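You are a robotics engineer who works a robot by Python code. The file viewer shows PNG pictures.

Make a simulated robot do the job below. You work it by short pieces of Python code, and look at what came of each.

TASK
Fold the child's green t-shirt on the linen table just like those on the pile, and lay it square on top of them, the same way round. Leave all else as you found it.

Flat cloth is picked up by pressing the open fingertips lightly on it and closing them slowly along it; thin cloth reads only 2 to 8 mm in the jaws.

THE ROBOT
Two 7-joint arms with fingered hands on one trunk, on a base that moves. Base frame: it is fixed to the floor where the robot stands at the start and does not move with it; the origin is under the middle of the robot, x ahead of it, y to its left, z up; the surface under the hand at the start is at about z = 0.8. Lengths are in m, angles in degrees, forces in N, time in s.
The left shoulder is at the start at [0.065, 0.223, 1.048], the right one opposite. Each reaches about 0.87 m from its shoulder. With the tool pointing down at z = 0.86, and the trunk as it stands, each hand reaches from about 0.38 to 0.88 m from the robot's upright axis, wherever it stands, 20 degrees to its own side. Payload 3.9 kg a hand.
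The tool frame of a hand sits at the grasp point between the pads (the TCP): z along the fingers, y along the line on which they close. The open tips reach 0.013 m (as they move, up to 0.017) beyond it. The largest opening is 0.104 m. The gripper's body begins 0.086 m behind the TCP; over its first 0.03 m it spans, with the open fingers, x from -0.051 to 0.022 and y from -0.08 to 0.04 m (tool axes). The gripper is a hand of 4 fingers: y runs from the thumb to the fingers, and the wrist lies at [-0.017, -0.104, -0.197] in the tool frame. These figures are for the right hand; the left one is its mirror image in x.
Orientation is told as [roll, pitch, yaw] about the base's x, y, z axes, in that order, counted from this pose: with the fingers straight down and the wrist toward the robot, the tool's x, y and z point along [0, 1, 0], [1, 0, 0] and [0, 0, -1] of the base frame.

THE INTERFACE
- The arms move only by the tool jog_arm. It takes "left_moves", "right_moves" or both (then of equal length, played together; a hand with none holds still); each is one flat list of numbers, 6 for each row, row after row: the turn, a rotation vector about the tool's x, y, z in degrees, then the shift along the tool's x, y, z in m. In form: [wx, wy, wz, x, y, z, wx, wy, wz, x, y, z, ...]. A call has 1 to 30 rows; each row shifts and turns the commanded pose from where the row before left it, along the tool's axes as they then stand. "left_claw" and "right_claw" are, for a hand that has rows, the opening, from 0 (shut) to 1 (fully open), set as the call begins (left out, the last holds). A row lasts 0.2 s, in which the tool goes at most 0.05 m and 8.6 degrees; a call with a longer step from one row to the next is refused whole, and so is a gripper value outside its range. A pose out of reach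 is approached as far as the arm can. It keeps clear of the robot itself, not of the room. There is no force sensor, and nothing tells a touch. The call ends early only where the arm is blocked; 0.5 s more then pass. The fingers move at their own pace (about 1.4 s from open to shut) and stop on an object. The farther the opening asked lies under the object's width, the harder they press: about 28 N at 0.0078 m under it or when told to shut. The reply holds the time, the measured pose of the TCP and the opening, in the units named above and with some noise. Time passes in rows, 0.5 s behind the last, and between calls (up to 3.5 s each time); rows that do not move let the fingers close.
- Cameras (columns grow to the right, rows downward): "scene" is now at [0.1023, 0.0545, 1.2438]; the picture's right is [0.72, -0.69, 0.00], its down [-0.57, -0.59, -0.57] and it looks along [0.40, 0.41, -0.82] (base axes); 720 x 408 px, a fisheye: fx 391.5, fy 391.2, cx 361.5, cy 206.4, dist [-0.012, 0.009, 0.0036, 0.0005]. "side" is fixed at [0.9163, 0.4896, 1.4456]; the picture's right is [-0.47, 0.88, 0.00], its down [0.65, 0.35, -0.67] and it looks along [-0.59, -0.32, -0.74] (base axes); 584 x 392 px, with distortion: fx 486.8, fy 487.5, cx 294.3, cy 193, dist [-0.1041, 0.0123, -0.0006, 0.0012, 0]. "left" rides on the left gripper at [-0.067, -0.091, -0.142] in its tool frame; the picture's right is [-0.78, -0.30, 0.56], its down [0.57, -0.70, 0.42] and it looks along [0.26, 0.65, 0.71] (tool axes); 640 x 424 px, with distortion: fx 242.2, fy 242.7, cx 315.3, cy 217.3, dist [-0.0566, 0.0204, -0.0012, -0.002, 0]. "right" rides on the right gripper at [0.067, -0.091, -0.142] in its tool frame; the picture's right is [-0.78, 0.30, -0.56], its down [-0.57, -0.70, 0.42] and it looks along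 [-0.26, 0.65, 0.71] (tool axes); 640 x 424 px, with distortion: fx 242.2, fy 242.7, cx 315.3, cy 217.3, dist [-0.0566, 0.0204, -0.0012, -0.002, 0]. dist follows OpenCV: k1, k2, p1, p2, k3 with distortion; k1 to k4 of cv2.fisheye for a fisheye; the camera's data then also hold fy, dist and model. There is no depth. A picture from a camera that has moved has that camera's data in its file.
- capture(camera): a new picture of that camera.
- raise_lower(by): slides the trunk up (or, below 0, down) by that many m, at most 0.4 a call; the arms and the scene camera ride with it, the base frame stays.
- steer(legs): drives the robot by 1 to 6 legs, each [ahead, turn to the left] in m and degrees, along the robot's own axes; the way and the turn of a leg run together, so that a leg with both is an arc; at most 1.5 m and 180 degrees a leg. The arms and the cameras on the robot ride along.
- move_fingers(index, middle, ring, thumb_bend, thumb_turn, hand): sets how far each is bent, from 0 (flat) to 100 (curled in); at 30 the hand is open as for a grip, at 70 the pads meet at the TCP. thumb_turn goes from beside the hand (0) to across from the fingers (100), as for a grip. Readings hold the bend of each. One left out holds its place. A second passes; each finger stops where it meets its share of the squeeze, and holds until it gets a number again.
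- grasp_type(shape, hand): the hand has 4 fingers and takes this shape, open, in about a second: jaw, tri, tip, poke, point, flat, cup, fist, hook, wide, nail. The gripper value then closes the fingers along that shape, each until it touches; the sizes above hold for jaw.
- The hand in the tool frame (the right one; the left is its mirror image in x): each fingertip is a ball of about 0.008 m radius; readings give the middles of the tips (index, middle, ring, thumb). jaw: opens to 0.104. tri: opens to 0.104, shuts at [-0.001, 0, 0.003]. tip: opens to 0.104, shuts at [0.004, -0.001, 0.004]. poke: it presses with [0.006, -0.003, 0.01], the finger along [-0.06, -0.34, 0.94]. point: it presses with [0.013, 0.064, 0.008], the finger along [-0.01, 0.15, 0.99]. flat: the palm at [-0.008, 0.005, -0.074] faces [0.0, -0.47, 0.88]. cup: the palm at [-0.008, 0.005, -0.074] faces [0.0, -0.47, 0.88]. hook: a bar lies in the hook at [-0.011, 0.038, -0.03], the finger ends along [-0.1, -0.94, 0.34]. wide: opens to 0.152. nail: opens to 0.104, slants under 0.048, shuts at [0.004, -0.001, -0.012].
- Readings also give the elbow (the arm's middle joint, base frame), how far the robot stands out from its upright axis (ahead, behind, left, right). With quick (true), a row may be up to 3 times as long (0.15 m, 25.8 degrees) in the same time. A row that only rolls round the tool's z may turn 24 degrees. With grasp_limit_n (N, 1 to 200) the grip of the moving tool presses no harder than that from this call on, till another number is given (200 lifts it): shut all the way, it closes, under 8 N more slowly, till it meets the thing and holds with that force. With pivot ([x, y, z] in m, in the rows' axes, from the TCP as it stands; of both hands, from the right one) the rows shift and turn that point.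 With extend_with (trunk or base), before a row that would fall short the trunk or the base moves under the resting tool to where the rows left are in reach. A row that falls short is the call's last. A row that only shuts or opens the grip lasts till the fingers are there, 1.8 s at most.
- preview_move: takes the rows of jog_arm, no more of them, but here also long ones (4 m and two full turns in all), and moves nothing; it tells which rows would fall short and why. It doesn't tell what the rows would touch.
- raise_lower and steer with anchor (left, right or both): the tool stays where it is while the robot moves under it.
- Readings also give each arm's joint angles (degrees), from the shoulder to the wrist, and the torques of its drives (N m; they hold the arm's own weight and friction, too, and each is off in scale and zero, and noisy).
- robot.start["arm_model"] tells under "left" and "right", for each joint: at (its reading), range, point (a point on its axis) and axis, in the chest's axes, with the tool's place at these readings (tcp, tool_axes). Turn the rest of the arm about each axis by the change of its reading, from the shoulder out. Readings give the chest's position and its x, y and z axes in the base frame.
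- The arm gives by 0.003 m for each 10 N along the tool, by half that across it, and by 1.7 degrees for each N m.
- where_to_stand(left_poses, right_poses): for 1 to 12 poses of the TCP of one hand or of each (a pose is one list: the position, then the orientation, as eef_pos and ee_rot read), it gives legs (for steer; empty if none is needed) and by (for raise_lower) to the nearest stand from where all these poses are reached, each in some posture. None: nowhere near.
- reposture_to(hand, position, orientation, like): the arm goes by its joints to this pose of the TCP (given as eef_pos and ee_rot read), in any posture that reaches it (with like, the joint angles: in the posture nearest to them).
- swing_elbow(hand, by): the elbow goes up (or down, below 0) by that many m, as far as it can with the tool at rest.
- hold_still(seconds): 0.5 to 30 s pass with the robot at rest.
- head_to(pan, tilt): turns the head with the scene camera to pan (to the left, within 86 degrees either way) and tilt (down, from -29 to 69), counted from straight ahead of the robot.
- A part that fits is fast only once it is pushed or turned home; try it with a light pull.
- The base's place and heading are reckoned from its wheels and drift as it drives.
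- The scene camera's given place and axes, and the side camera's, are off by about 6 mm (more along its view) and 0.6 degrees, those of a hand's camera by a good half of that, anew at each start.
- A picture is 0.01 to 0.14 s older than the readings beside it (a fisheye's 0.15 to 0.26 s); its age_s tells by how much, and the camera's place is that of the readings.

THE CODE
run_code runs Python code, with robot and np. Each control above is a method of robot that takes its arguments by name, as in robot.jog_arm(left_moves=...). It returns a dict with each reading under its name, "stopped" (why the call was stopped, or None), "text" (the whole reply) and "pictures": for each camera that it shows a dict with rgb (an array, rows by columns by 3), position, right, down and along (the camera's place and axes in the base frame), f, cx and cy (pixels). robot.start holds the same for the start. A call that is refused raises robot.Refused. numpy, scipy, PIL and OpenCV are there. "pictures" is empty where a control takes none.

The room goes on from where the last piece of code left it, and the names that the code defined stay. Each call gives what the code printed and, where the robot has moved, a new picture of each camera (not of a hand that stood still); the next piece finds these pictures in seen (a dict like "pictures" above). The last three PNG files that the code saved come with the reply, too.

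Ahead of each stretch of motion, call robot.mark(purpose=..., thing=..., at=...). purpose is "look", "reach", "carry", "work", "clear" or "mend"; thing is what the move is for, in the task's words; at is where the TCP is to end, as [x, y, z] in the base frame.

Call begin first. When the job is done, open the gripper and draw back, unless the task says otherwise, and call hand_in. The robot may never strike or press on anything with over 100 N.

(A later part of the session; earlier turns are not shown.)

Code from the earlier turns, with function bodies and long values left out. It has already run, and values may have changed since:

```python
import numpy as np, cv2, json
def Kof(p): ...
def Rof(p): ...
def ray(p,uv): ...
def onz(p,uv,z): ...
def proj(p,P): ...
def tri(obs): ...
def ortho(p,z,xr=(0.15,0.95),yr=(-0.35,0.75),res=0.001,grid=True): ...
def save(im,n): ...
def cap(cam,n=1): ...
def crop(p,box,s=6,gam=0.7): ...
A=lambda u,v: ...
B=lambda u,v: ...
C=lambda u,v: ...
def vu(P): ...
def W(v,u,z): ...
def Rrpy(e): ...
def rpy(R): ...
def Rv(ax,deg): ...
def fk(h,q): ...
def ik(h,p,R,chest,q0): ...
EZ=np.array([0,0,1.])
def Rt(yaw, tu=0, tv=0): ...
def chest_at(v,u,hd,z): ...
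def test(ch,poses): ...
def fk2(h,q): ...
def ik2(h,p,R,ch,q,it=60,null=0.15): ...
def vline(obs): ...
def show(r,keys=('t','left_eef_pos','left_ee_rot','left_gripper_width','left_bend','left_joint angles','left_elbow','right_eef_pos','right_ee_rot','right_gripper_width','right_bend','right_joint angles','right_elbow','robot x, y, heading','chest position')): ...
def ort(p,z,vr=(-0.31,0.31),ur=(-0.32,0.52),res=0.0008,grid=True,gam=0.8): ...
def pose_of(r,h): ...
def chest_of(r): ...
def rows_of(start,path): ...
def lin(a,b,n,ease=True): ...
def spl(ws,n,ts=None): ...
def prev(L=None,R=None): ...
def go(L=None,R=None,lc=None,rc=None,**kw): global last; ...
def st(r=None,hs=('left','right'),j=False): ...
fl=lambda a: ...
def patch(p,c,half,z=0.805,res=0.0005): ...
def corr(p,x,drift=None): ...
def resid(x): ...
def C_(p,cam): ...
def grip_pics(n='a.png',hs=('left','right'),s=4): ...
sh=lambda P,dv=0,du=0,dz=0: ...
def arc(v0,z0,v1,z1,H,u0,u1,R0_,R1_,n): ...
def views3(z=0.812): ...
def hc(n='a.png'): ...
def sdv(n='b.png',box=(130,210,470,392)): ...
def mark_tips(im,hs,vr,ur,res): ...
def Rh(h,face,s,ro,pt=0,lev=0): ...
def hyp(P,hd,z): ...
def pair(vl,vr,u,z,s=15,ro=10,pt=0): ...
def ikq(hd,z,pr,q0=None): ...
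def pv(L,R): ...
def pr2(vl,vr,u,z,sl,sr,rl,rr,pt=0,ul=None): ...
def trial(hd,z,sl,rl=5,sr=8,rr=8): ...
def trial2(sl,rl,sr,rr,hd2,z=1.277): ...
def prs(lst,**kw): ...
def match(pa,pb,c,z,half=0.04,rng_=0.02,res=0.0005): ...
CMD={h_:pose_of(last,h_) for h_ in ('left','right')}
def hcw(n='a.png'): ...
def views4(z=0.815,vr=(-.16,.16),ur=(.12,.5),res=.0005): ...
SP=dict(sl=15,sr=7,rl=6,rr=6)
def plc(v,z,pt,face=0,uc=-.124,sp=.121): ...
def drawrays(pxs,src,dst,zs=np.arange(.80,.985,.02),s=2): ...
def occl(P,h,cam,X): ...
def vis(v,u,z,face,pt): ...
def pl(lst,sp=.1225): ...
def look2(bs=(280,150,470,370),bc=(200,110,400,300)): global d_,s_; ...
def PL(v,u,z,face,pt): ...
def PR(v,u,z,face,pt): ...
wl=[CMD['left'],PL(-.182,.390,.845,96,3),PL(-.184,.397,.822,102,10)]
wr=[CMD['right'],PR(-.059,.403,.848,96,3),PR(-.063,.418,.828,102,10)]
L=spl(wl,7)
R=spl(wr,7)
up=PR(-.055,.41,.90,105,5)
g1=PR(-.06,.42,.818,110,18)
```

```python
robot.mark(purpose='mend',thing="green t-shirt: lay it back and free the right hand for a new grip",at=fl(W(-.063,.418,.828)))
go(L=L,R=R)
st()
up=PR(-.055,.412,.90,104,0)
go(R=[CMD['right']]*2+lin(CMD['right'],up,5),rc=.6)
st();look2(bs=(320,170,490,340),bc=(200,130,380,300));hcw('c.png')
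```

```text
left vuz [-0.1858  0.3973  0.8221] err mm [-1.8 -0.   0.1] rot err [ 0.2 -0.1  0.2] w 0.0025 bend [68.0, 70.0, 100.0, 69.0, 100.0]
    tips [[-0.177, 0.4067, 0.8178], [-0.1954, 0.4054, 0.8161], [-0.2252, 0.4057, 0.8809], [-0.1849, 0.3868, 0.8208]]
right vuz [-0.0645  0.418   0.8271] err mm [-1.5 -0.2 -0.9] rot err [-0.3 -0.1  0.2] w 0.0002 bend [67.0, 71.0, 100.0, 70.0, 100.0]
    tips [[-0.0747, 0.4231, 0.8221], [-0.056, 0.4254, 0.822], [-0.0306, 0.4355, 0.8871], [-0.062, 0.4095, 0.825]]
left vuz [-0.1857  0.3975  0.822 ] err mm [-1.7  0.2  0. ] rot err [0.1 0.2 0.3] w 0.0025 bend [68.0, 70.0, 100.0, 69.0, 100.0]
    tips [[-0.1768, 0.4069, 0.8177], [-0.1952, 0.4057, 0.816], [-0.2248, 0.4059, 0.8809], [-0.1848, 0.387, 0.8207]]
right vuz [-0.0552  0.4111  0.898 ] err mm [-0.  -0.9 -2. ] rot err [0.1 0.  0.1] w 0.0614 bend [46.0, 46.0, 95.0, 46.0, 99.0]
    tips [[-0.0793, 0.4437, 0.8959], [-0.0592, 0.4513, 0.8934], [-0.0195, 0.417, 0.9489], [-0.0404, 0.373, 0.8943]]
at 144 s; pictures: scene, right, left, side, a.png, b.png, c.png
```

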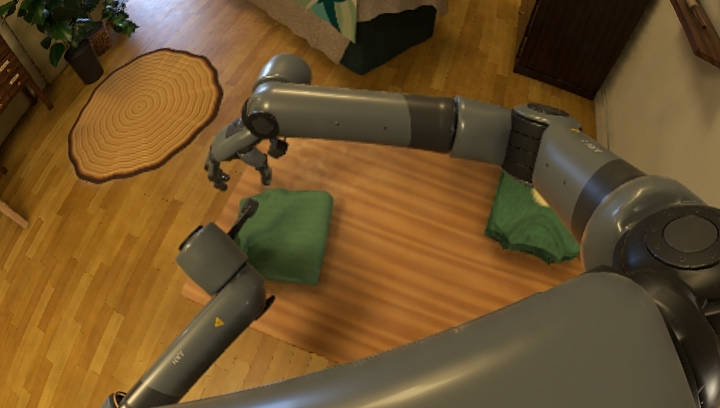

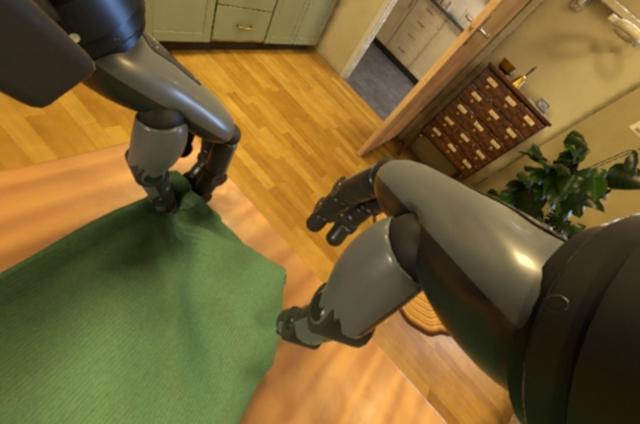

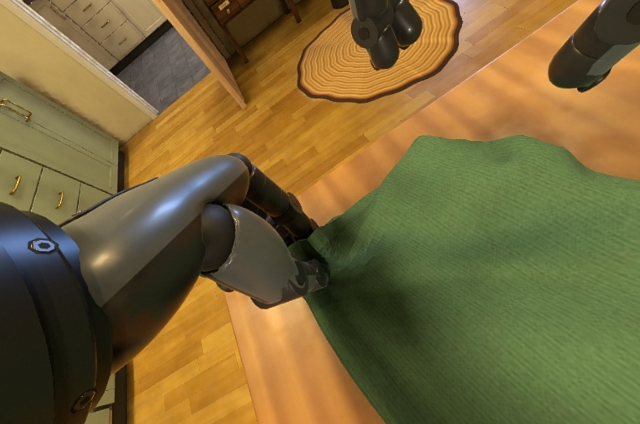

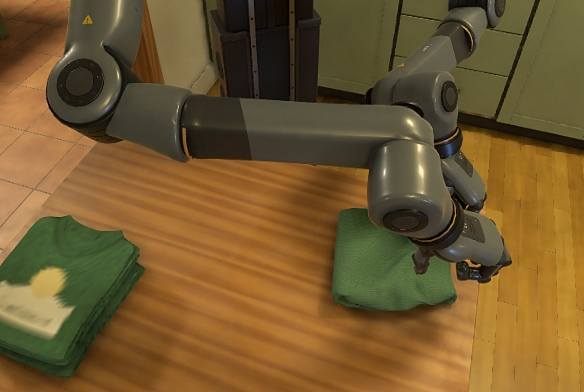

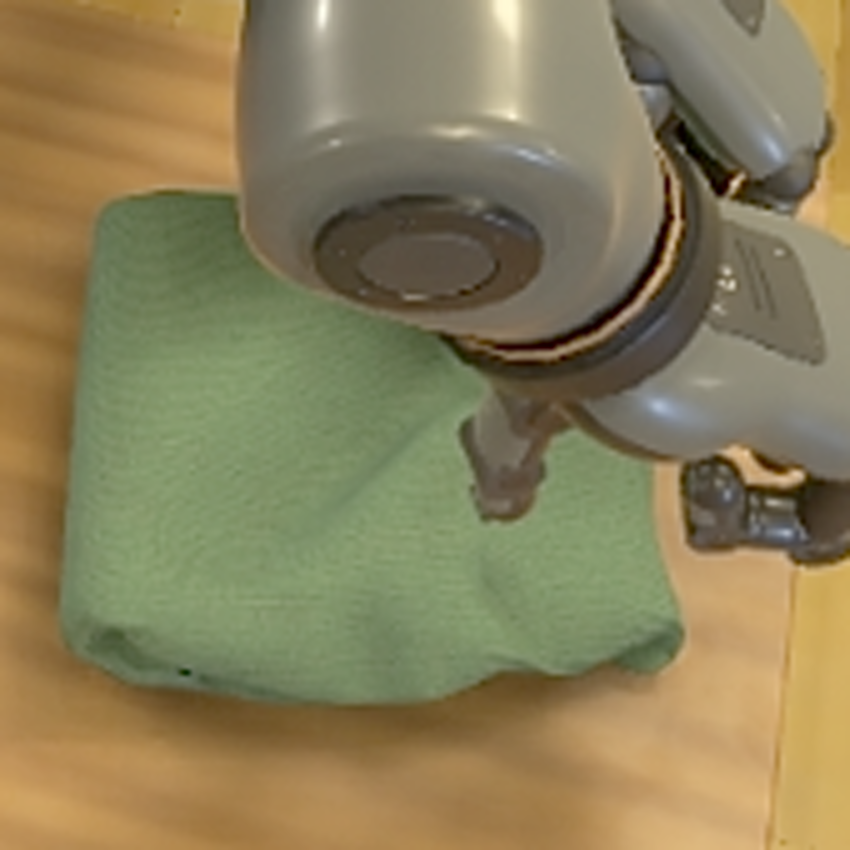

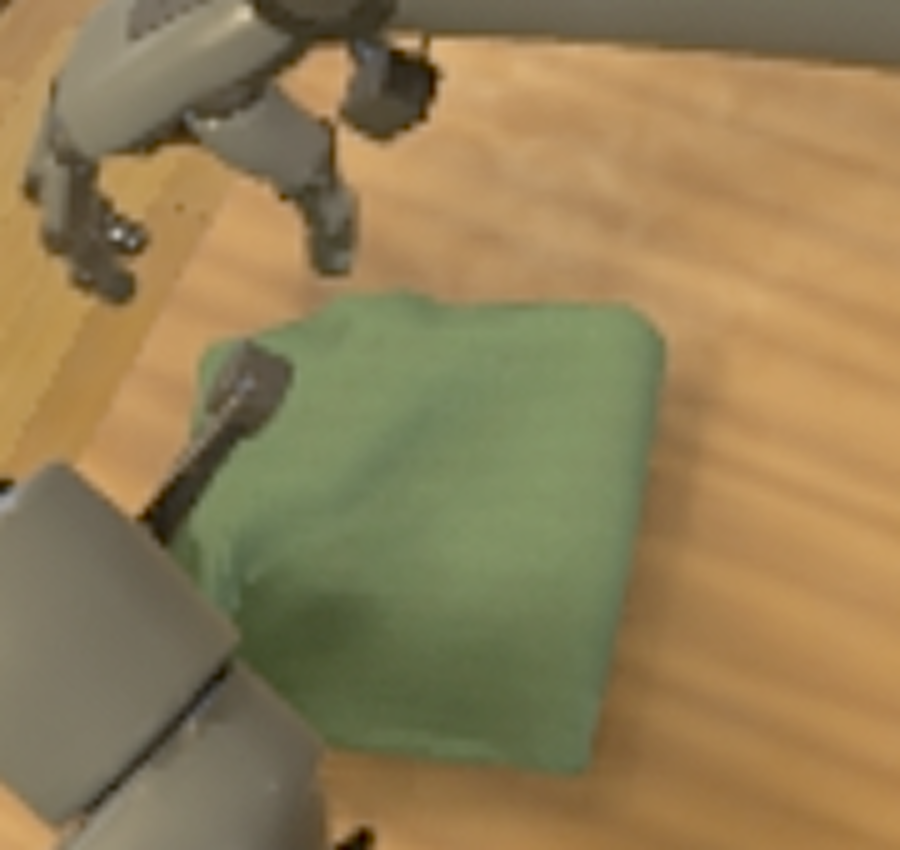

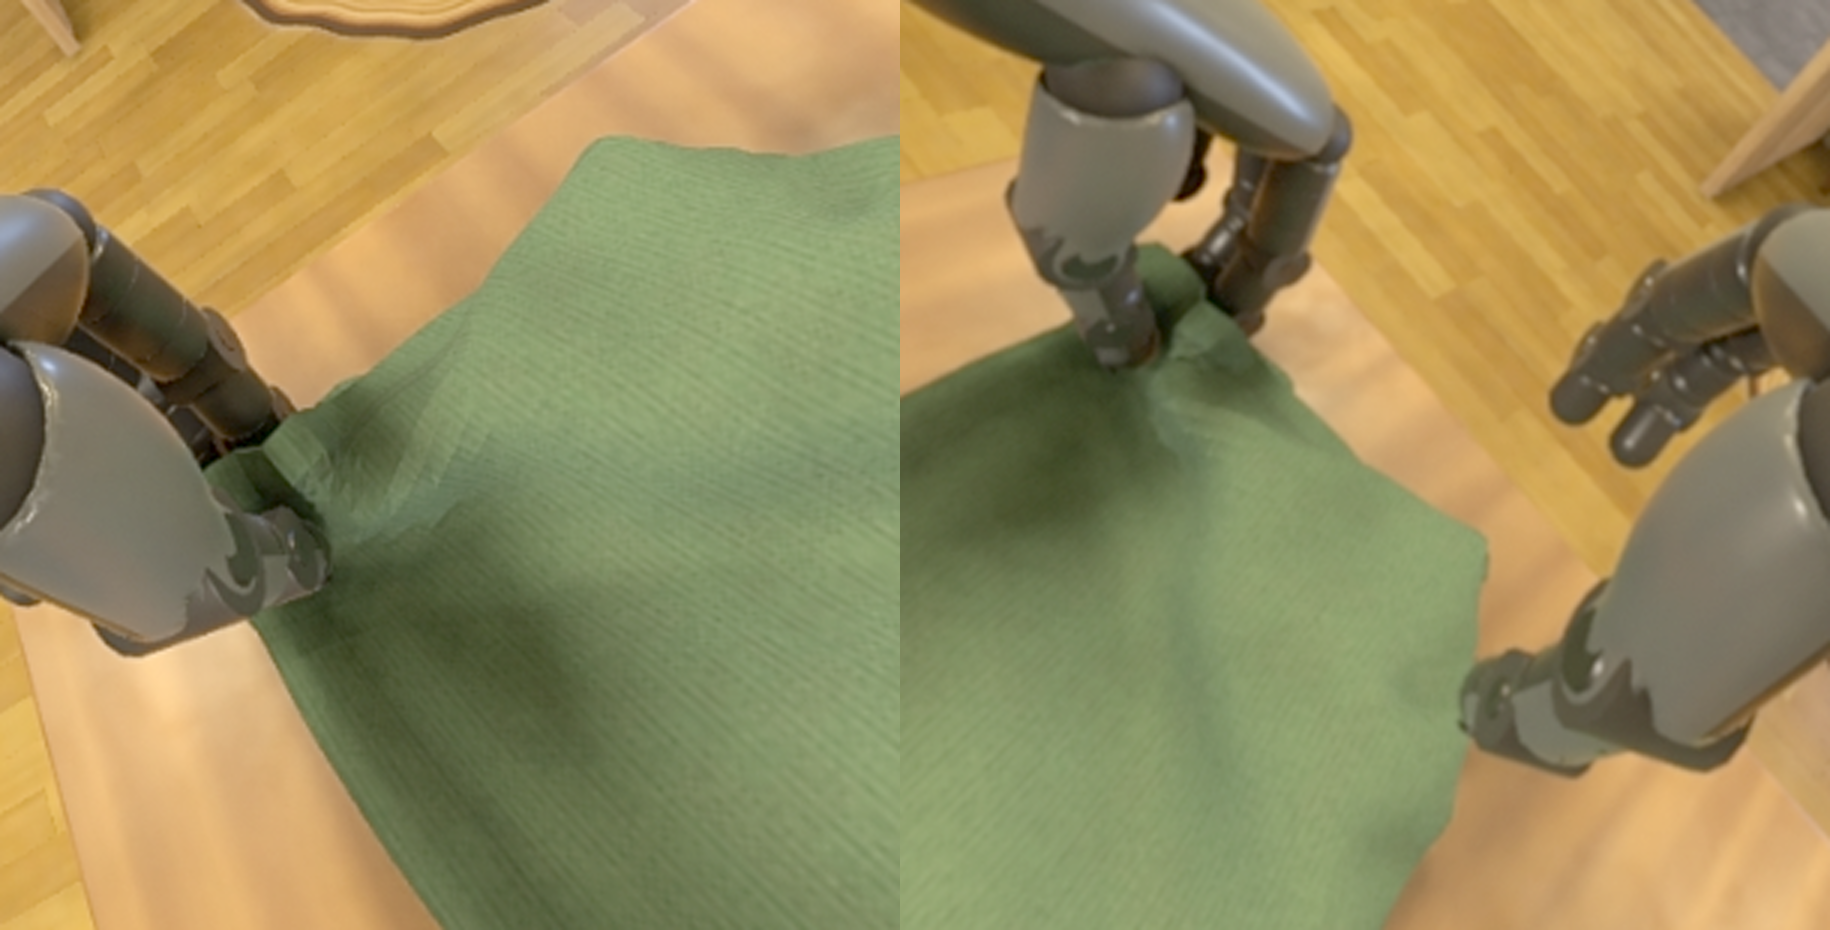

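```python
s_,d_=views4(z=.82,vr=(-.26,.04),ur=(.2,.5),res=.0004)
l_=C_(cap('left',3),'left');r_=C_(cap('right',3),'right')
save(np.hstack([ort(p,.825,vr=(-.26,.04),ur=(.2,.5),res=.0004) for p in (l_,r_)]),'b.png')
save(crop(d_,(325,265,475,325),10,0.55),'a.png')
X,e=tri([(l_,(420,137)),(r_,(285,270)),(d_,(456,296))]);print('hem corner',vu(X),X[2],e)
```

```text
hem corner [-0.06475784  0.43693642] 0.8204586606978167 [array([-2. , -0.2]), array([ 1.2, -0.8]), array([-1.8,  0.4])]
at 144 s; pictures: c.png, b.png, a.png
```

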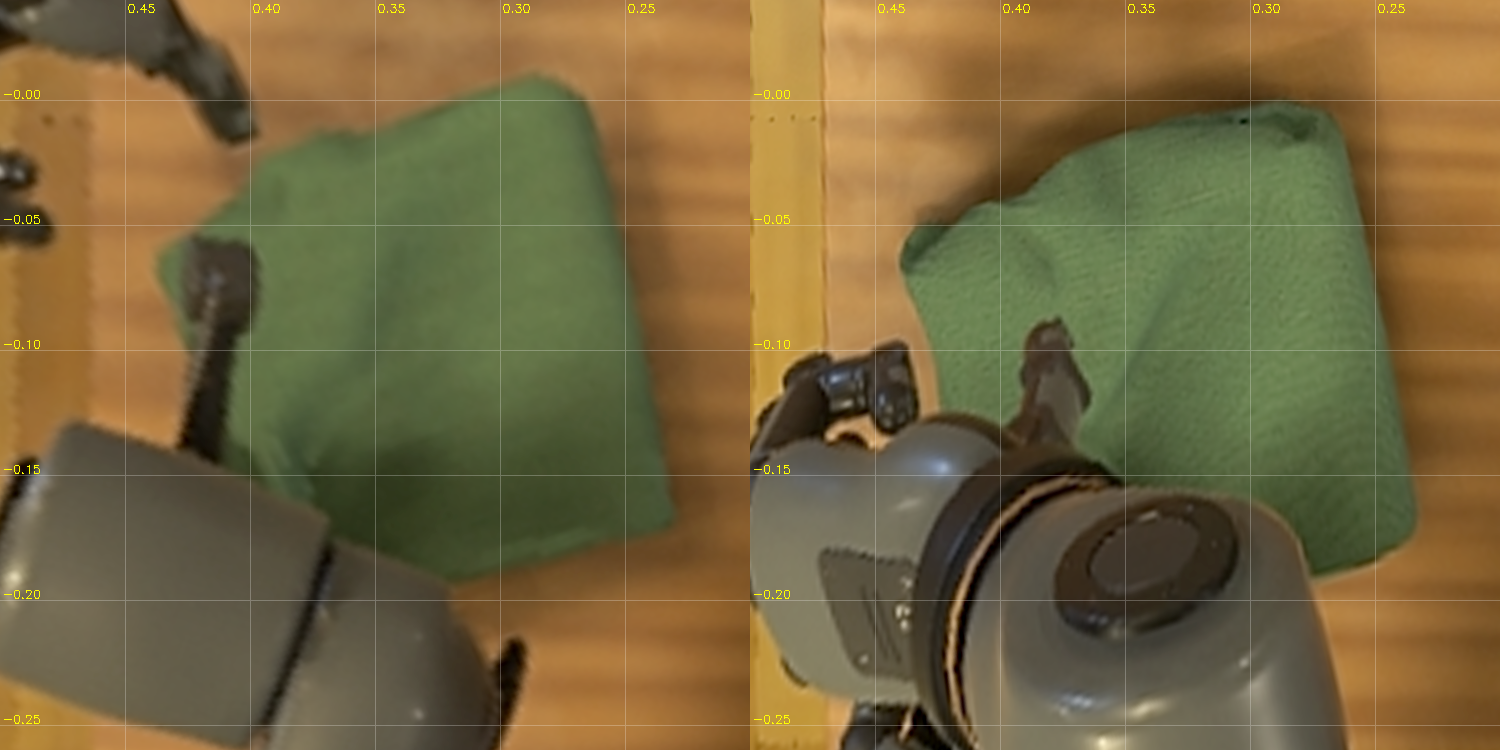

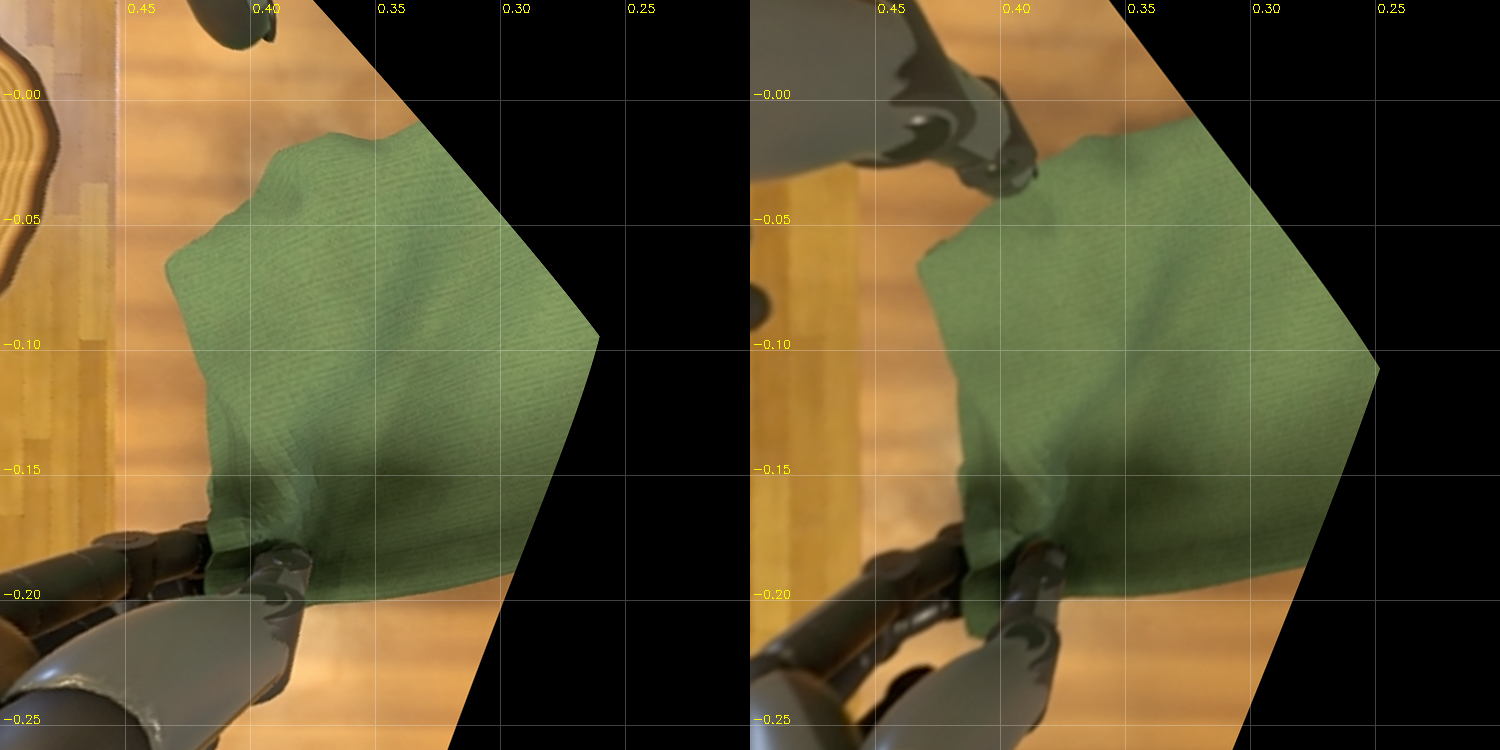

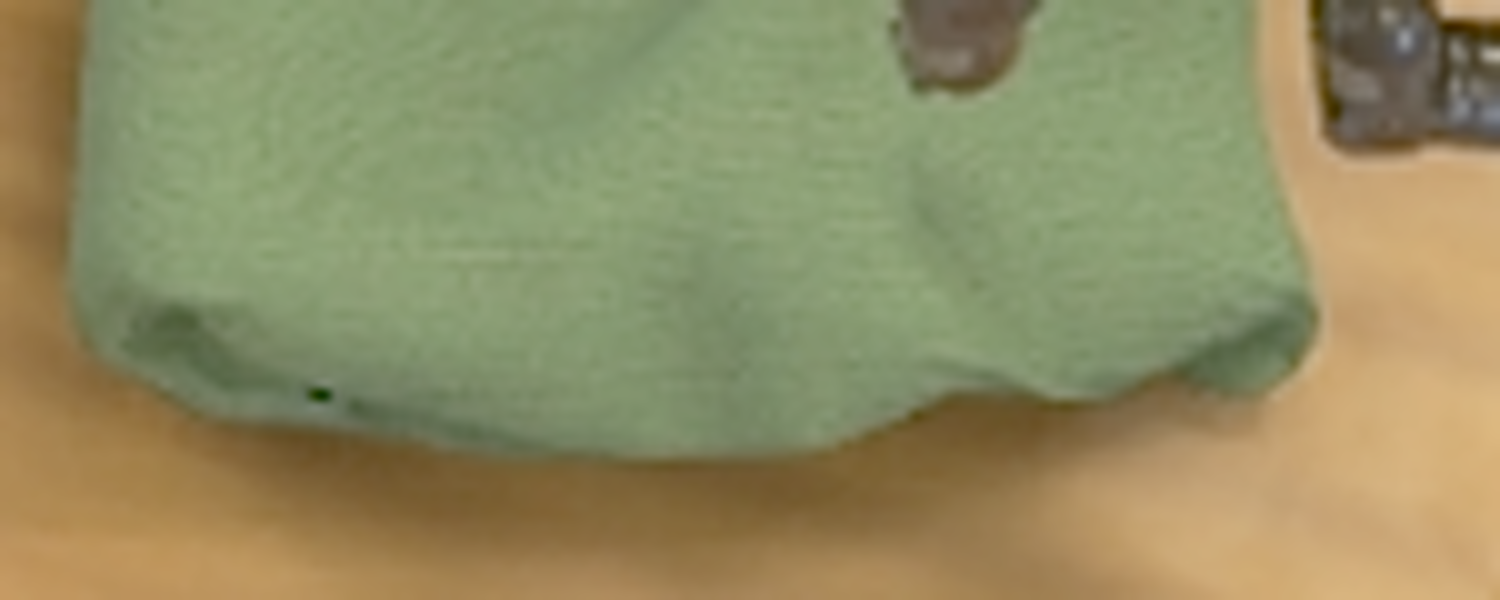

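```python
p1=PR(-.048,.35,.885,102,0);p2=PR(-.043,.315,.85,100,0);p3=PR(-.043,.312,.823,100,0)
R=spl([CMD['right'],p1,p2,p3],9)
pv([CMD['left']]*9,R)
for du in (.11,.13):
    Lo=lin(CMD['left'],sh(CMD['left'],0,du,0),8);Ro=lin(p3,sh(p3,0,du,0),8)
    pv([CMD['left']]*9+Lo,R+Ro)
# scoop poses
for pt in (25,35,45,55):
    l2=sh(CMD['left'],0,.04,0)
    print(pt);pv(lin(CMD['left'],l2,10),lin(CMD['right'],PR(-.06,.47,.81,100,pt),10))
```

```text
    ['every row is in reach']
    ['every row is in reach']
    ['every row is in reach']
25
    ['every row is in reach']
35
    ['right hand would fall short: row 8, 9, 10 (row 8: the arm is stretched; short by 0.004 m and 1.0 degrees; the last pose is in reach with the trunk moved by -0.1 m; with extend_with the robot looks for a place from which the rows are in reach)']
45
    ['right hand would fall short: row 7, 8, 9, 10 (row 7: the arm is stretched; short by 0.005 m and 2.0 degrees; no clear posture reaches the last pose from here; it does with the base 0.1 m ahead and 0.0 to the left and the trunk moved by -0.15; with extend_with the robot looks for a place from which the rows are in reach)']
55
    ['right hand would fall short: row 7, 8, 9, 10 (row 7: the arm is stretched; short by 0.012 m and 6.0 degrees; no clear posture reaches the last pose from here; it does with the base 0.2 m ahead and 0.0 to the left and the trunk moved by -0.3; with extend_with the robot looks for a place from which the rows are in reach)']
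at 144 s; pictures: scene, side
```

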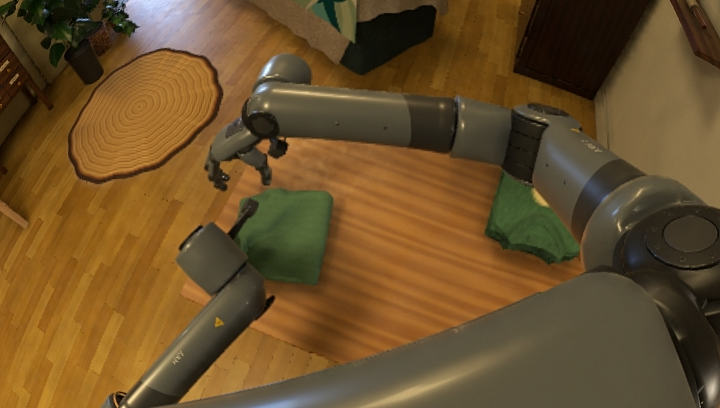

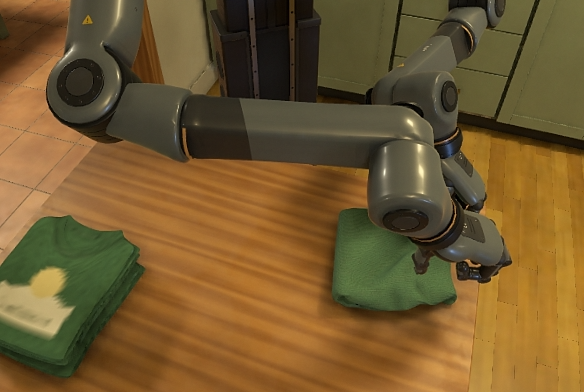

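```python
robot.mark(purpose='mend',thing="green t-shirt: slide its collar end over the table's edge so the tucked corners drop open",at=fl(W(-.047,.43,.823)))
go(R=R,rc=.15)
st(hs=('right',))
def rigid(P,c,ang,dv,du,dz=0):
    Rz=Rv(EZ,ang);C=W(c[0],c[1],0);return (Rz@(P[0]-C)+C+(W(dv,du,dz)-W(0,0,0)),Rz@P[1])
cl=vu(CMD['left'][0])
Lo=lin(CMD['left'],rigid(CMD['left'],cl,5,0,.105),9);Ro=lin(CMD['right'],rigid(CMD['right'],cl,5,0,.105),9)
go(L=Lo,R=Ro)
st();look2(bs=(380,190,550,360),bc=(150,130,330,300));hcw('c.png')
```

```text
right vuz [-0.0437  0.3136  0.8227] err mm [-0.9  1.5 -0.3] rot err [ 0.1 -0.3  0. ] w 0.0156 bend [64.0, 64.0, 95.0, 64.0, 100.0]
    tips [[-0.0557, 0.327, 0.82], [-0.0381, 0.3311, 0.8179], [-0.0079, 0.317, 0.8738], [-0.039, 0.2976, 0.8201]]
left vuz [-0.1847  0.5025  0.8215] err mm [-0.8  0.4 -0.5] rot err [-0.   0.1  0.1] w 0.0025 bend [68.0, 70.0, 100.0, 69.0, 100.0]
    tips [[-0.1767, 0.5127, 0.8172], [-0.195, 0.5098, 0.8155], [-0.2244, 0.5073, 0.8804], [-0.1828, 0.4922, 0.8202]]
right vuz [-0.0391  0.4285  0.823 ] err mm [-2.8 -1.5 -0. ] rot err [-0.3  0.1  0.1] w 0.0156 bend [64.0, 64.0, 95.0, 64.0, 100.0]
    tips [[-0.0523, 0.4408, 0.8205], [-0.0355, 0.4479, 0.818], [-0.0034, 0.4348, 0.8738], [-0.0338, 0.4138, 0.8194]]
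at 149 s; pictures: scene, right, left, side, a.png, b.png, c.png
```

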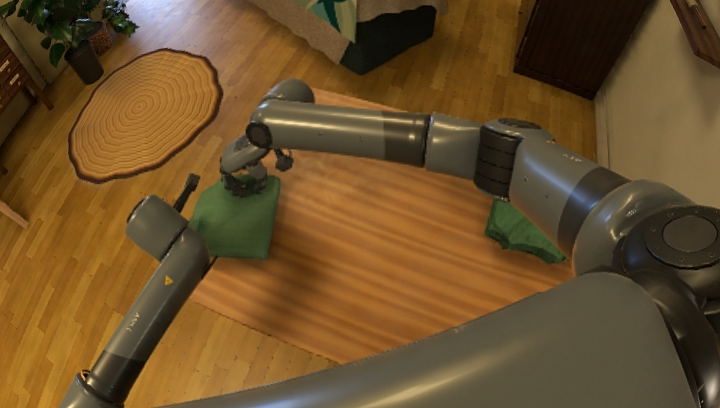

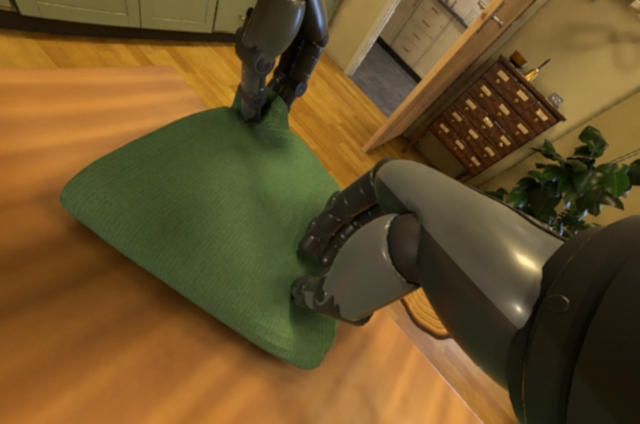

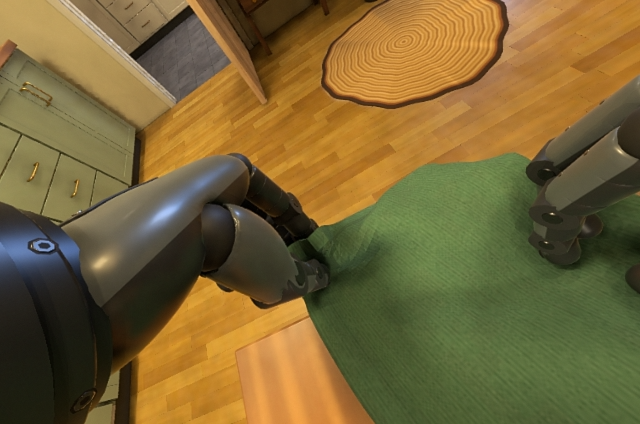

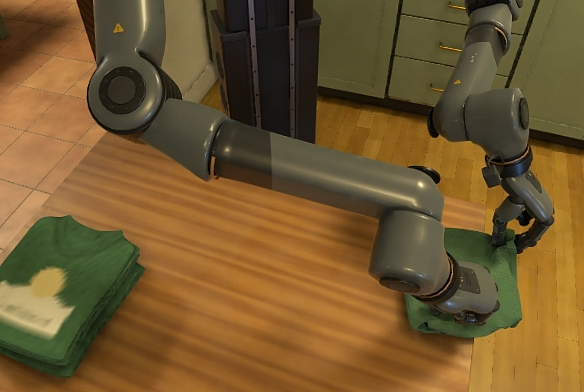

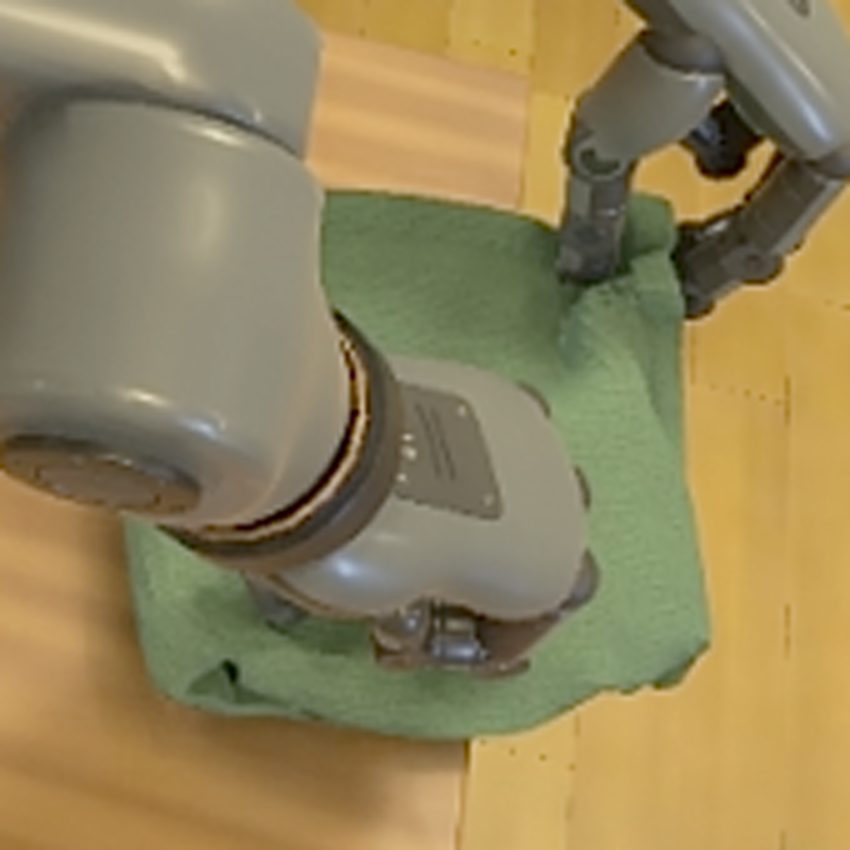

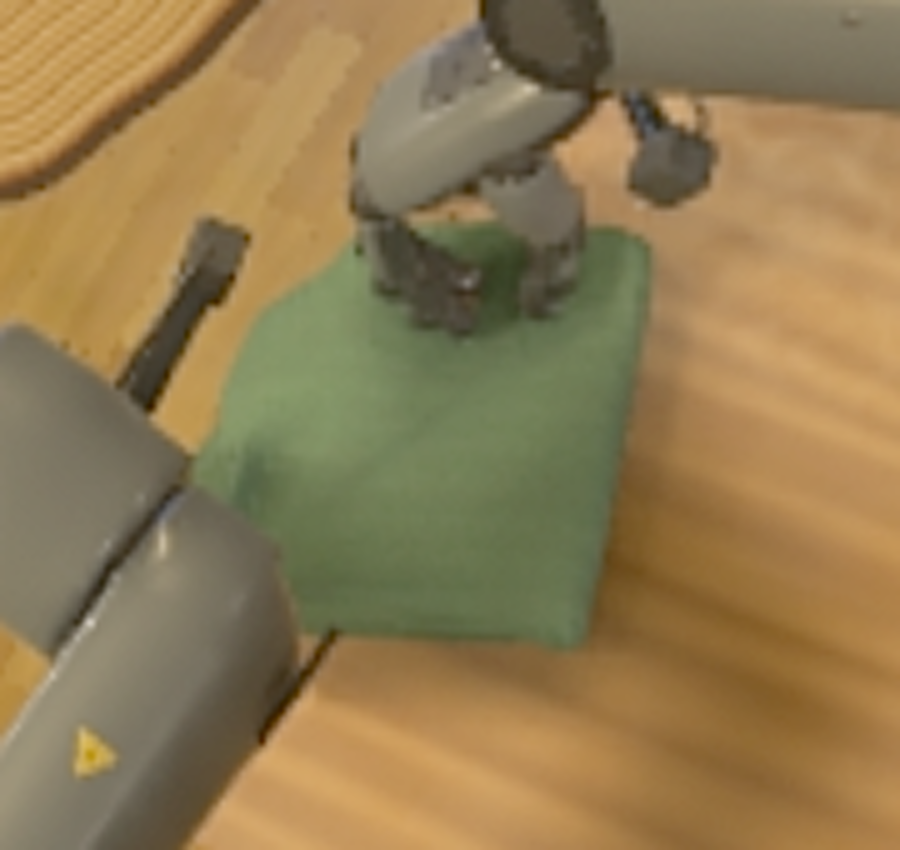

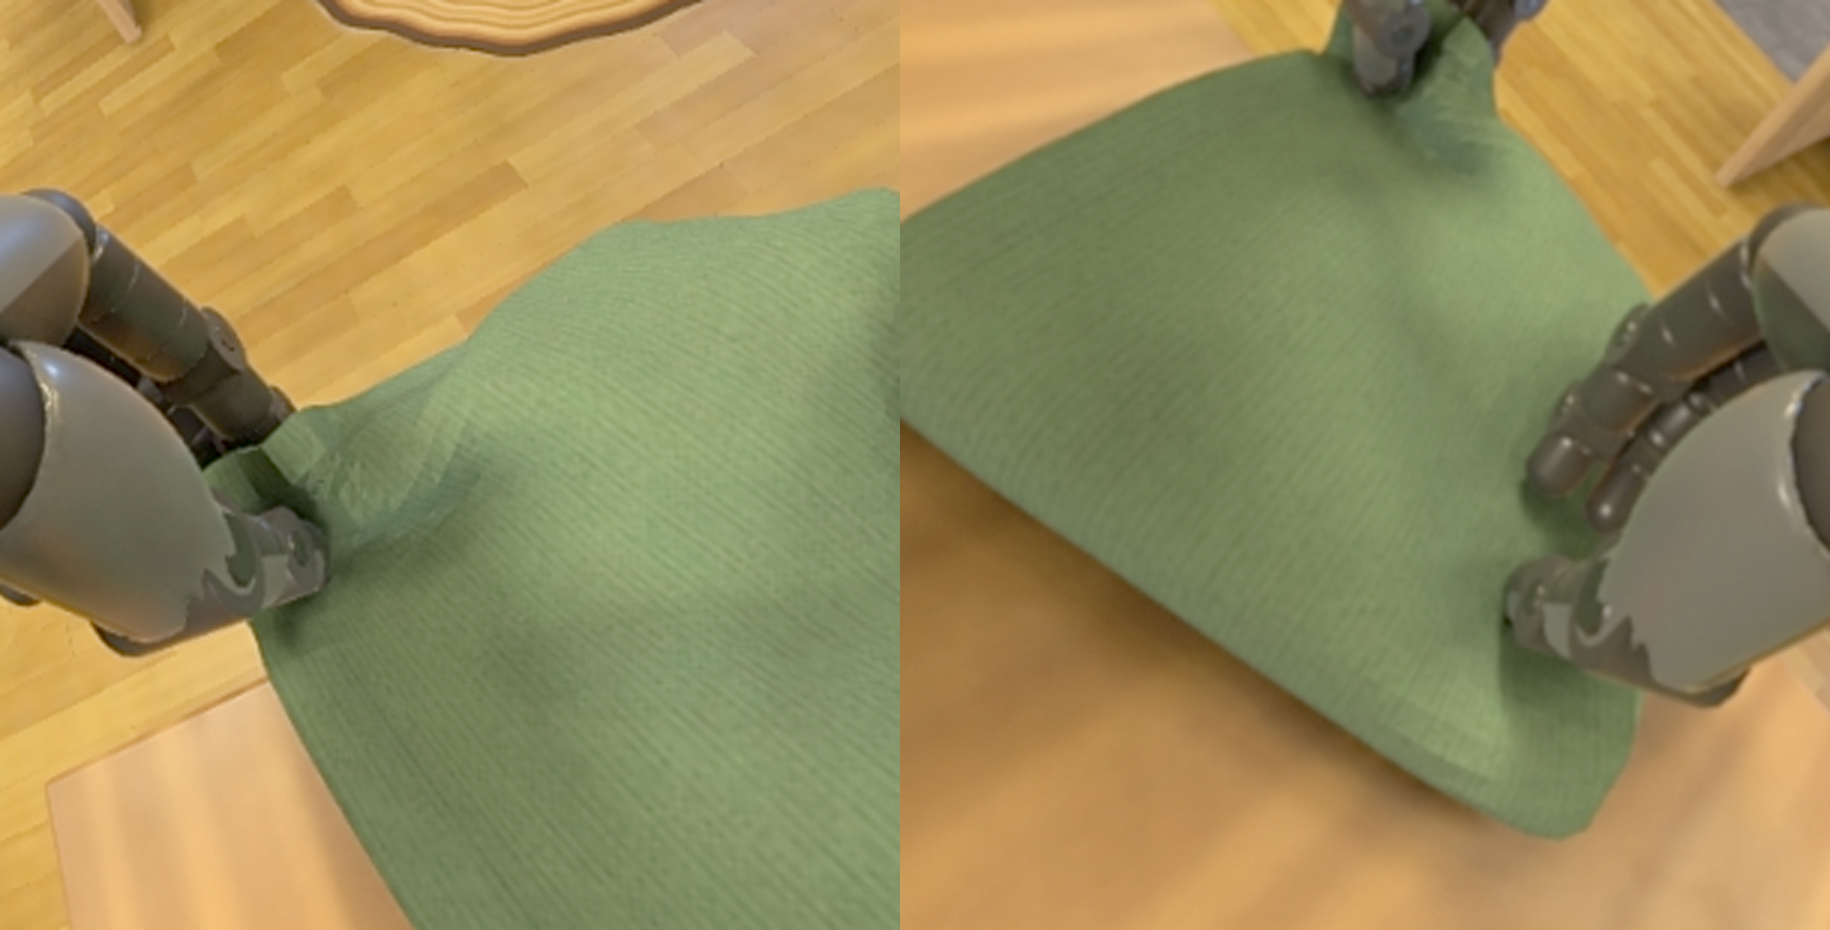

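```python
s_,d_=views4(z=.815,vr=(-.26,.04),ur=(.3,.6),res=.0004)
save(crop(d_,(440,280,540,345),12,0.55),'a.png')
```

```text
at 149 s; pictures: c.png, a.png
```

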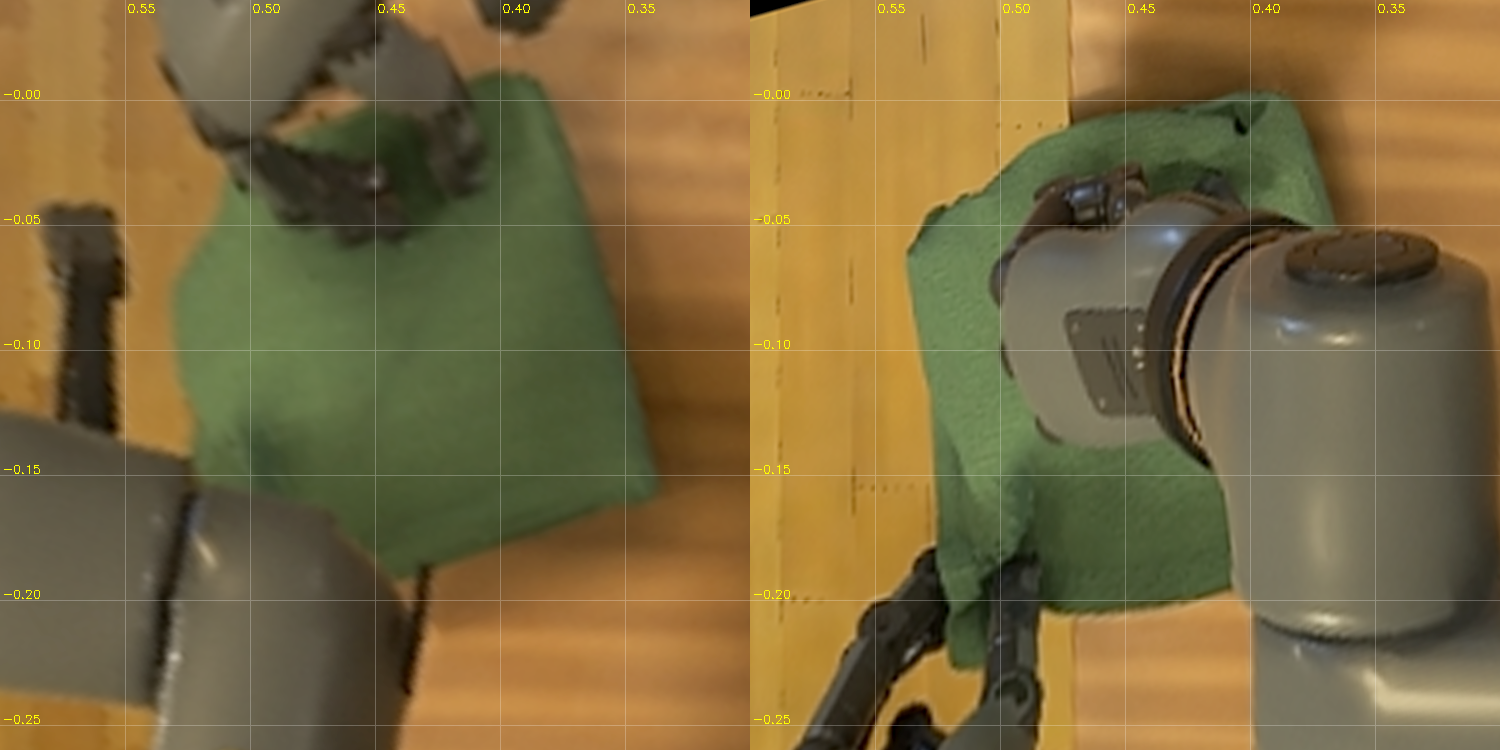

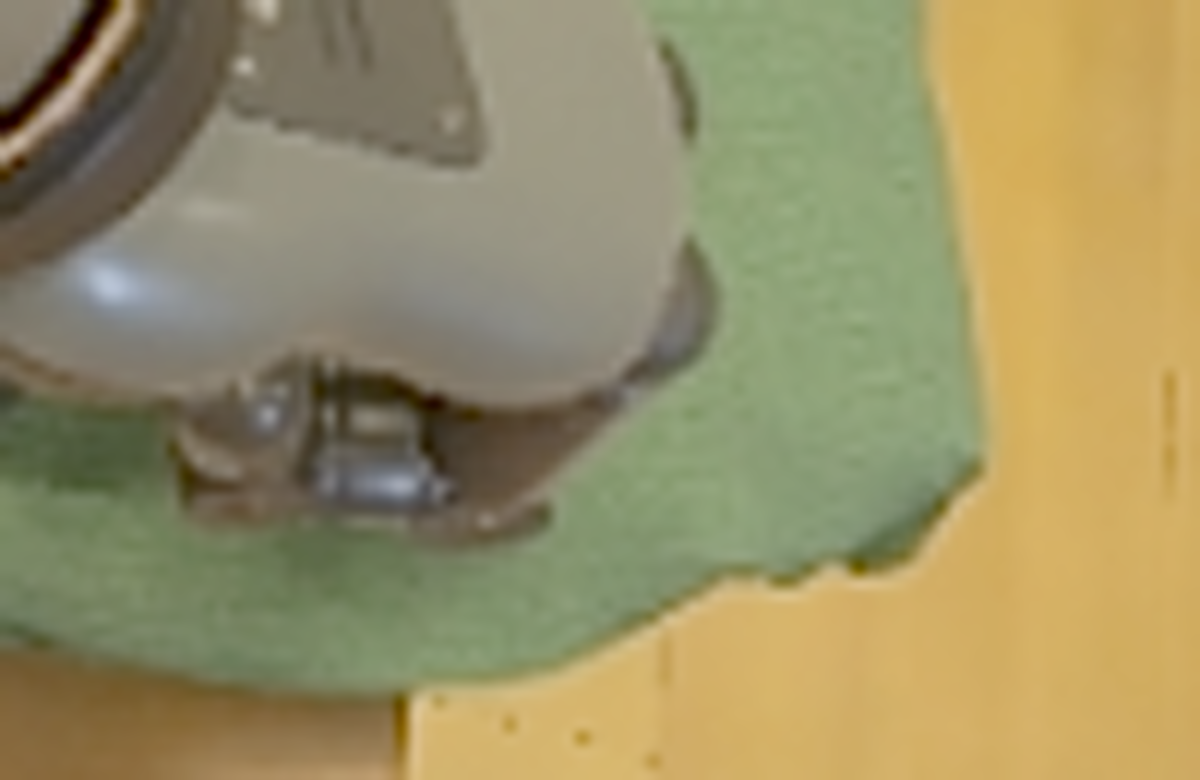

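```python
c=vu(CMD['right'][0])
tR=PR(c[0],c[1]+.026,.8225,105,-9);tL=sh(CMD['left'],0,.026,0)
go(L=lin(CMD['left'],tL,3),R=lin(CMD['right'],tR,3))
st()
s_,d_=views4(z=.815,vr=(-.26,.04),ur=(.3,.6),res=.0004)
save(crop(d_,(440,280,550,355),11,0.55),'a.png')
```

```text
left vuz [-0.1833  0.5274  0.821 ] err mm [ 0.8 -0.5 -1. ] rot err [-0.1  0.1  0.1] w 0.0024 bend [68.0, 70.0, 100.0, 69.0, 100.0]
    tips [[-0.1753, 0.5376, 0.8167], [-0.1936, 0.5347, 0.815], [-0.223, 0.5321, 0.8799], [-0.1815, 0.5171, 0.8197]]
right vuz [-0.0378  0.4565  0.8228] err mm [-1.8  0.6  0.3] rot err [ 0.2 -0.2  0.1] w 0.0157 bend [64.0, 62.0, 95.0, 63.0, 100.0]
    tips [[-0.0512, 0.4673, 0.8213], [-0.0343, 0.4773, 0.8196], [-0.0005, 0.4554, 0.8728], [-0.0311, 0.4411, 0.8178]]
at 152 s; pictures: scene, right, left, side, c.png, a.png
```

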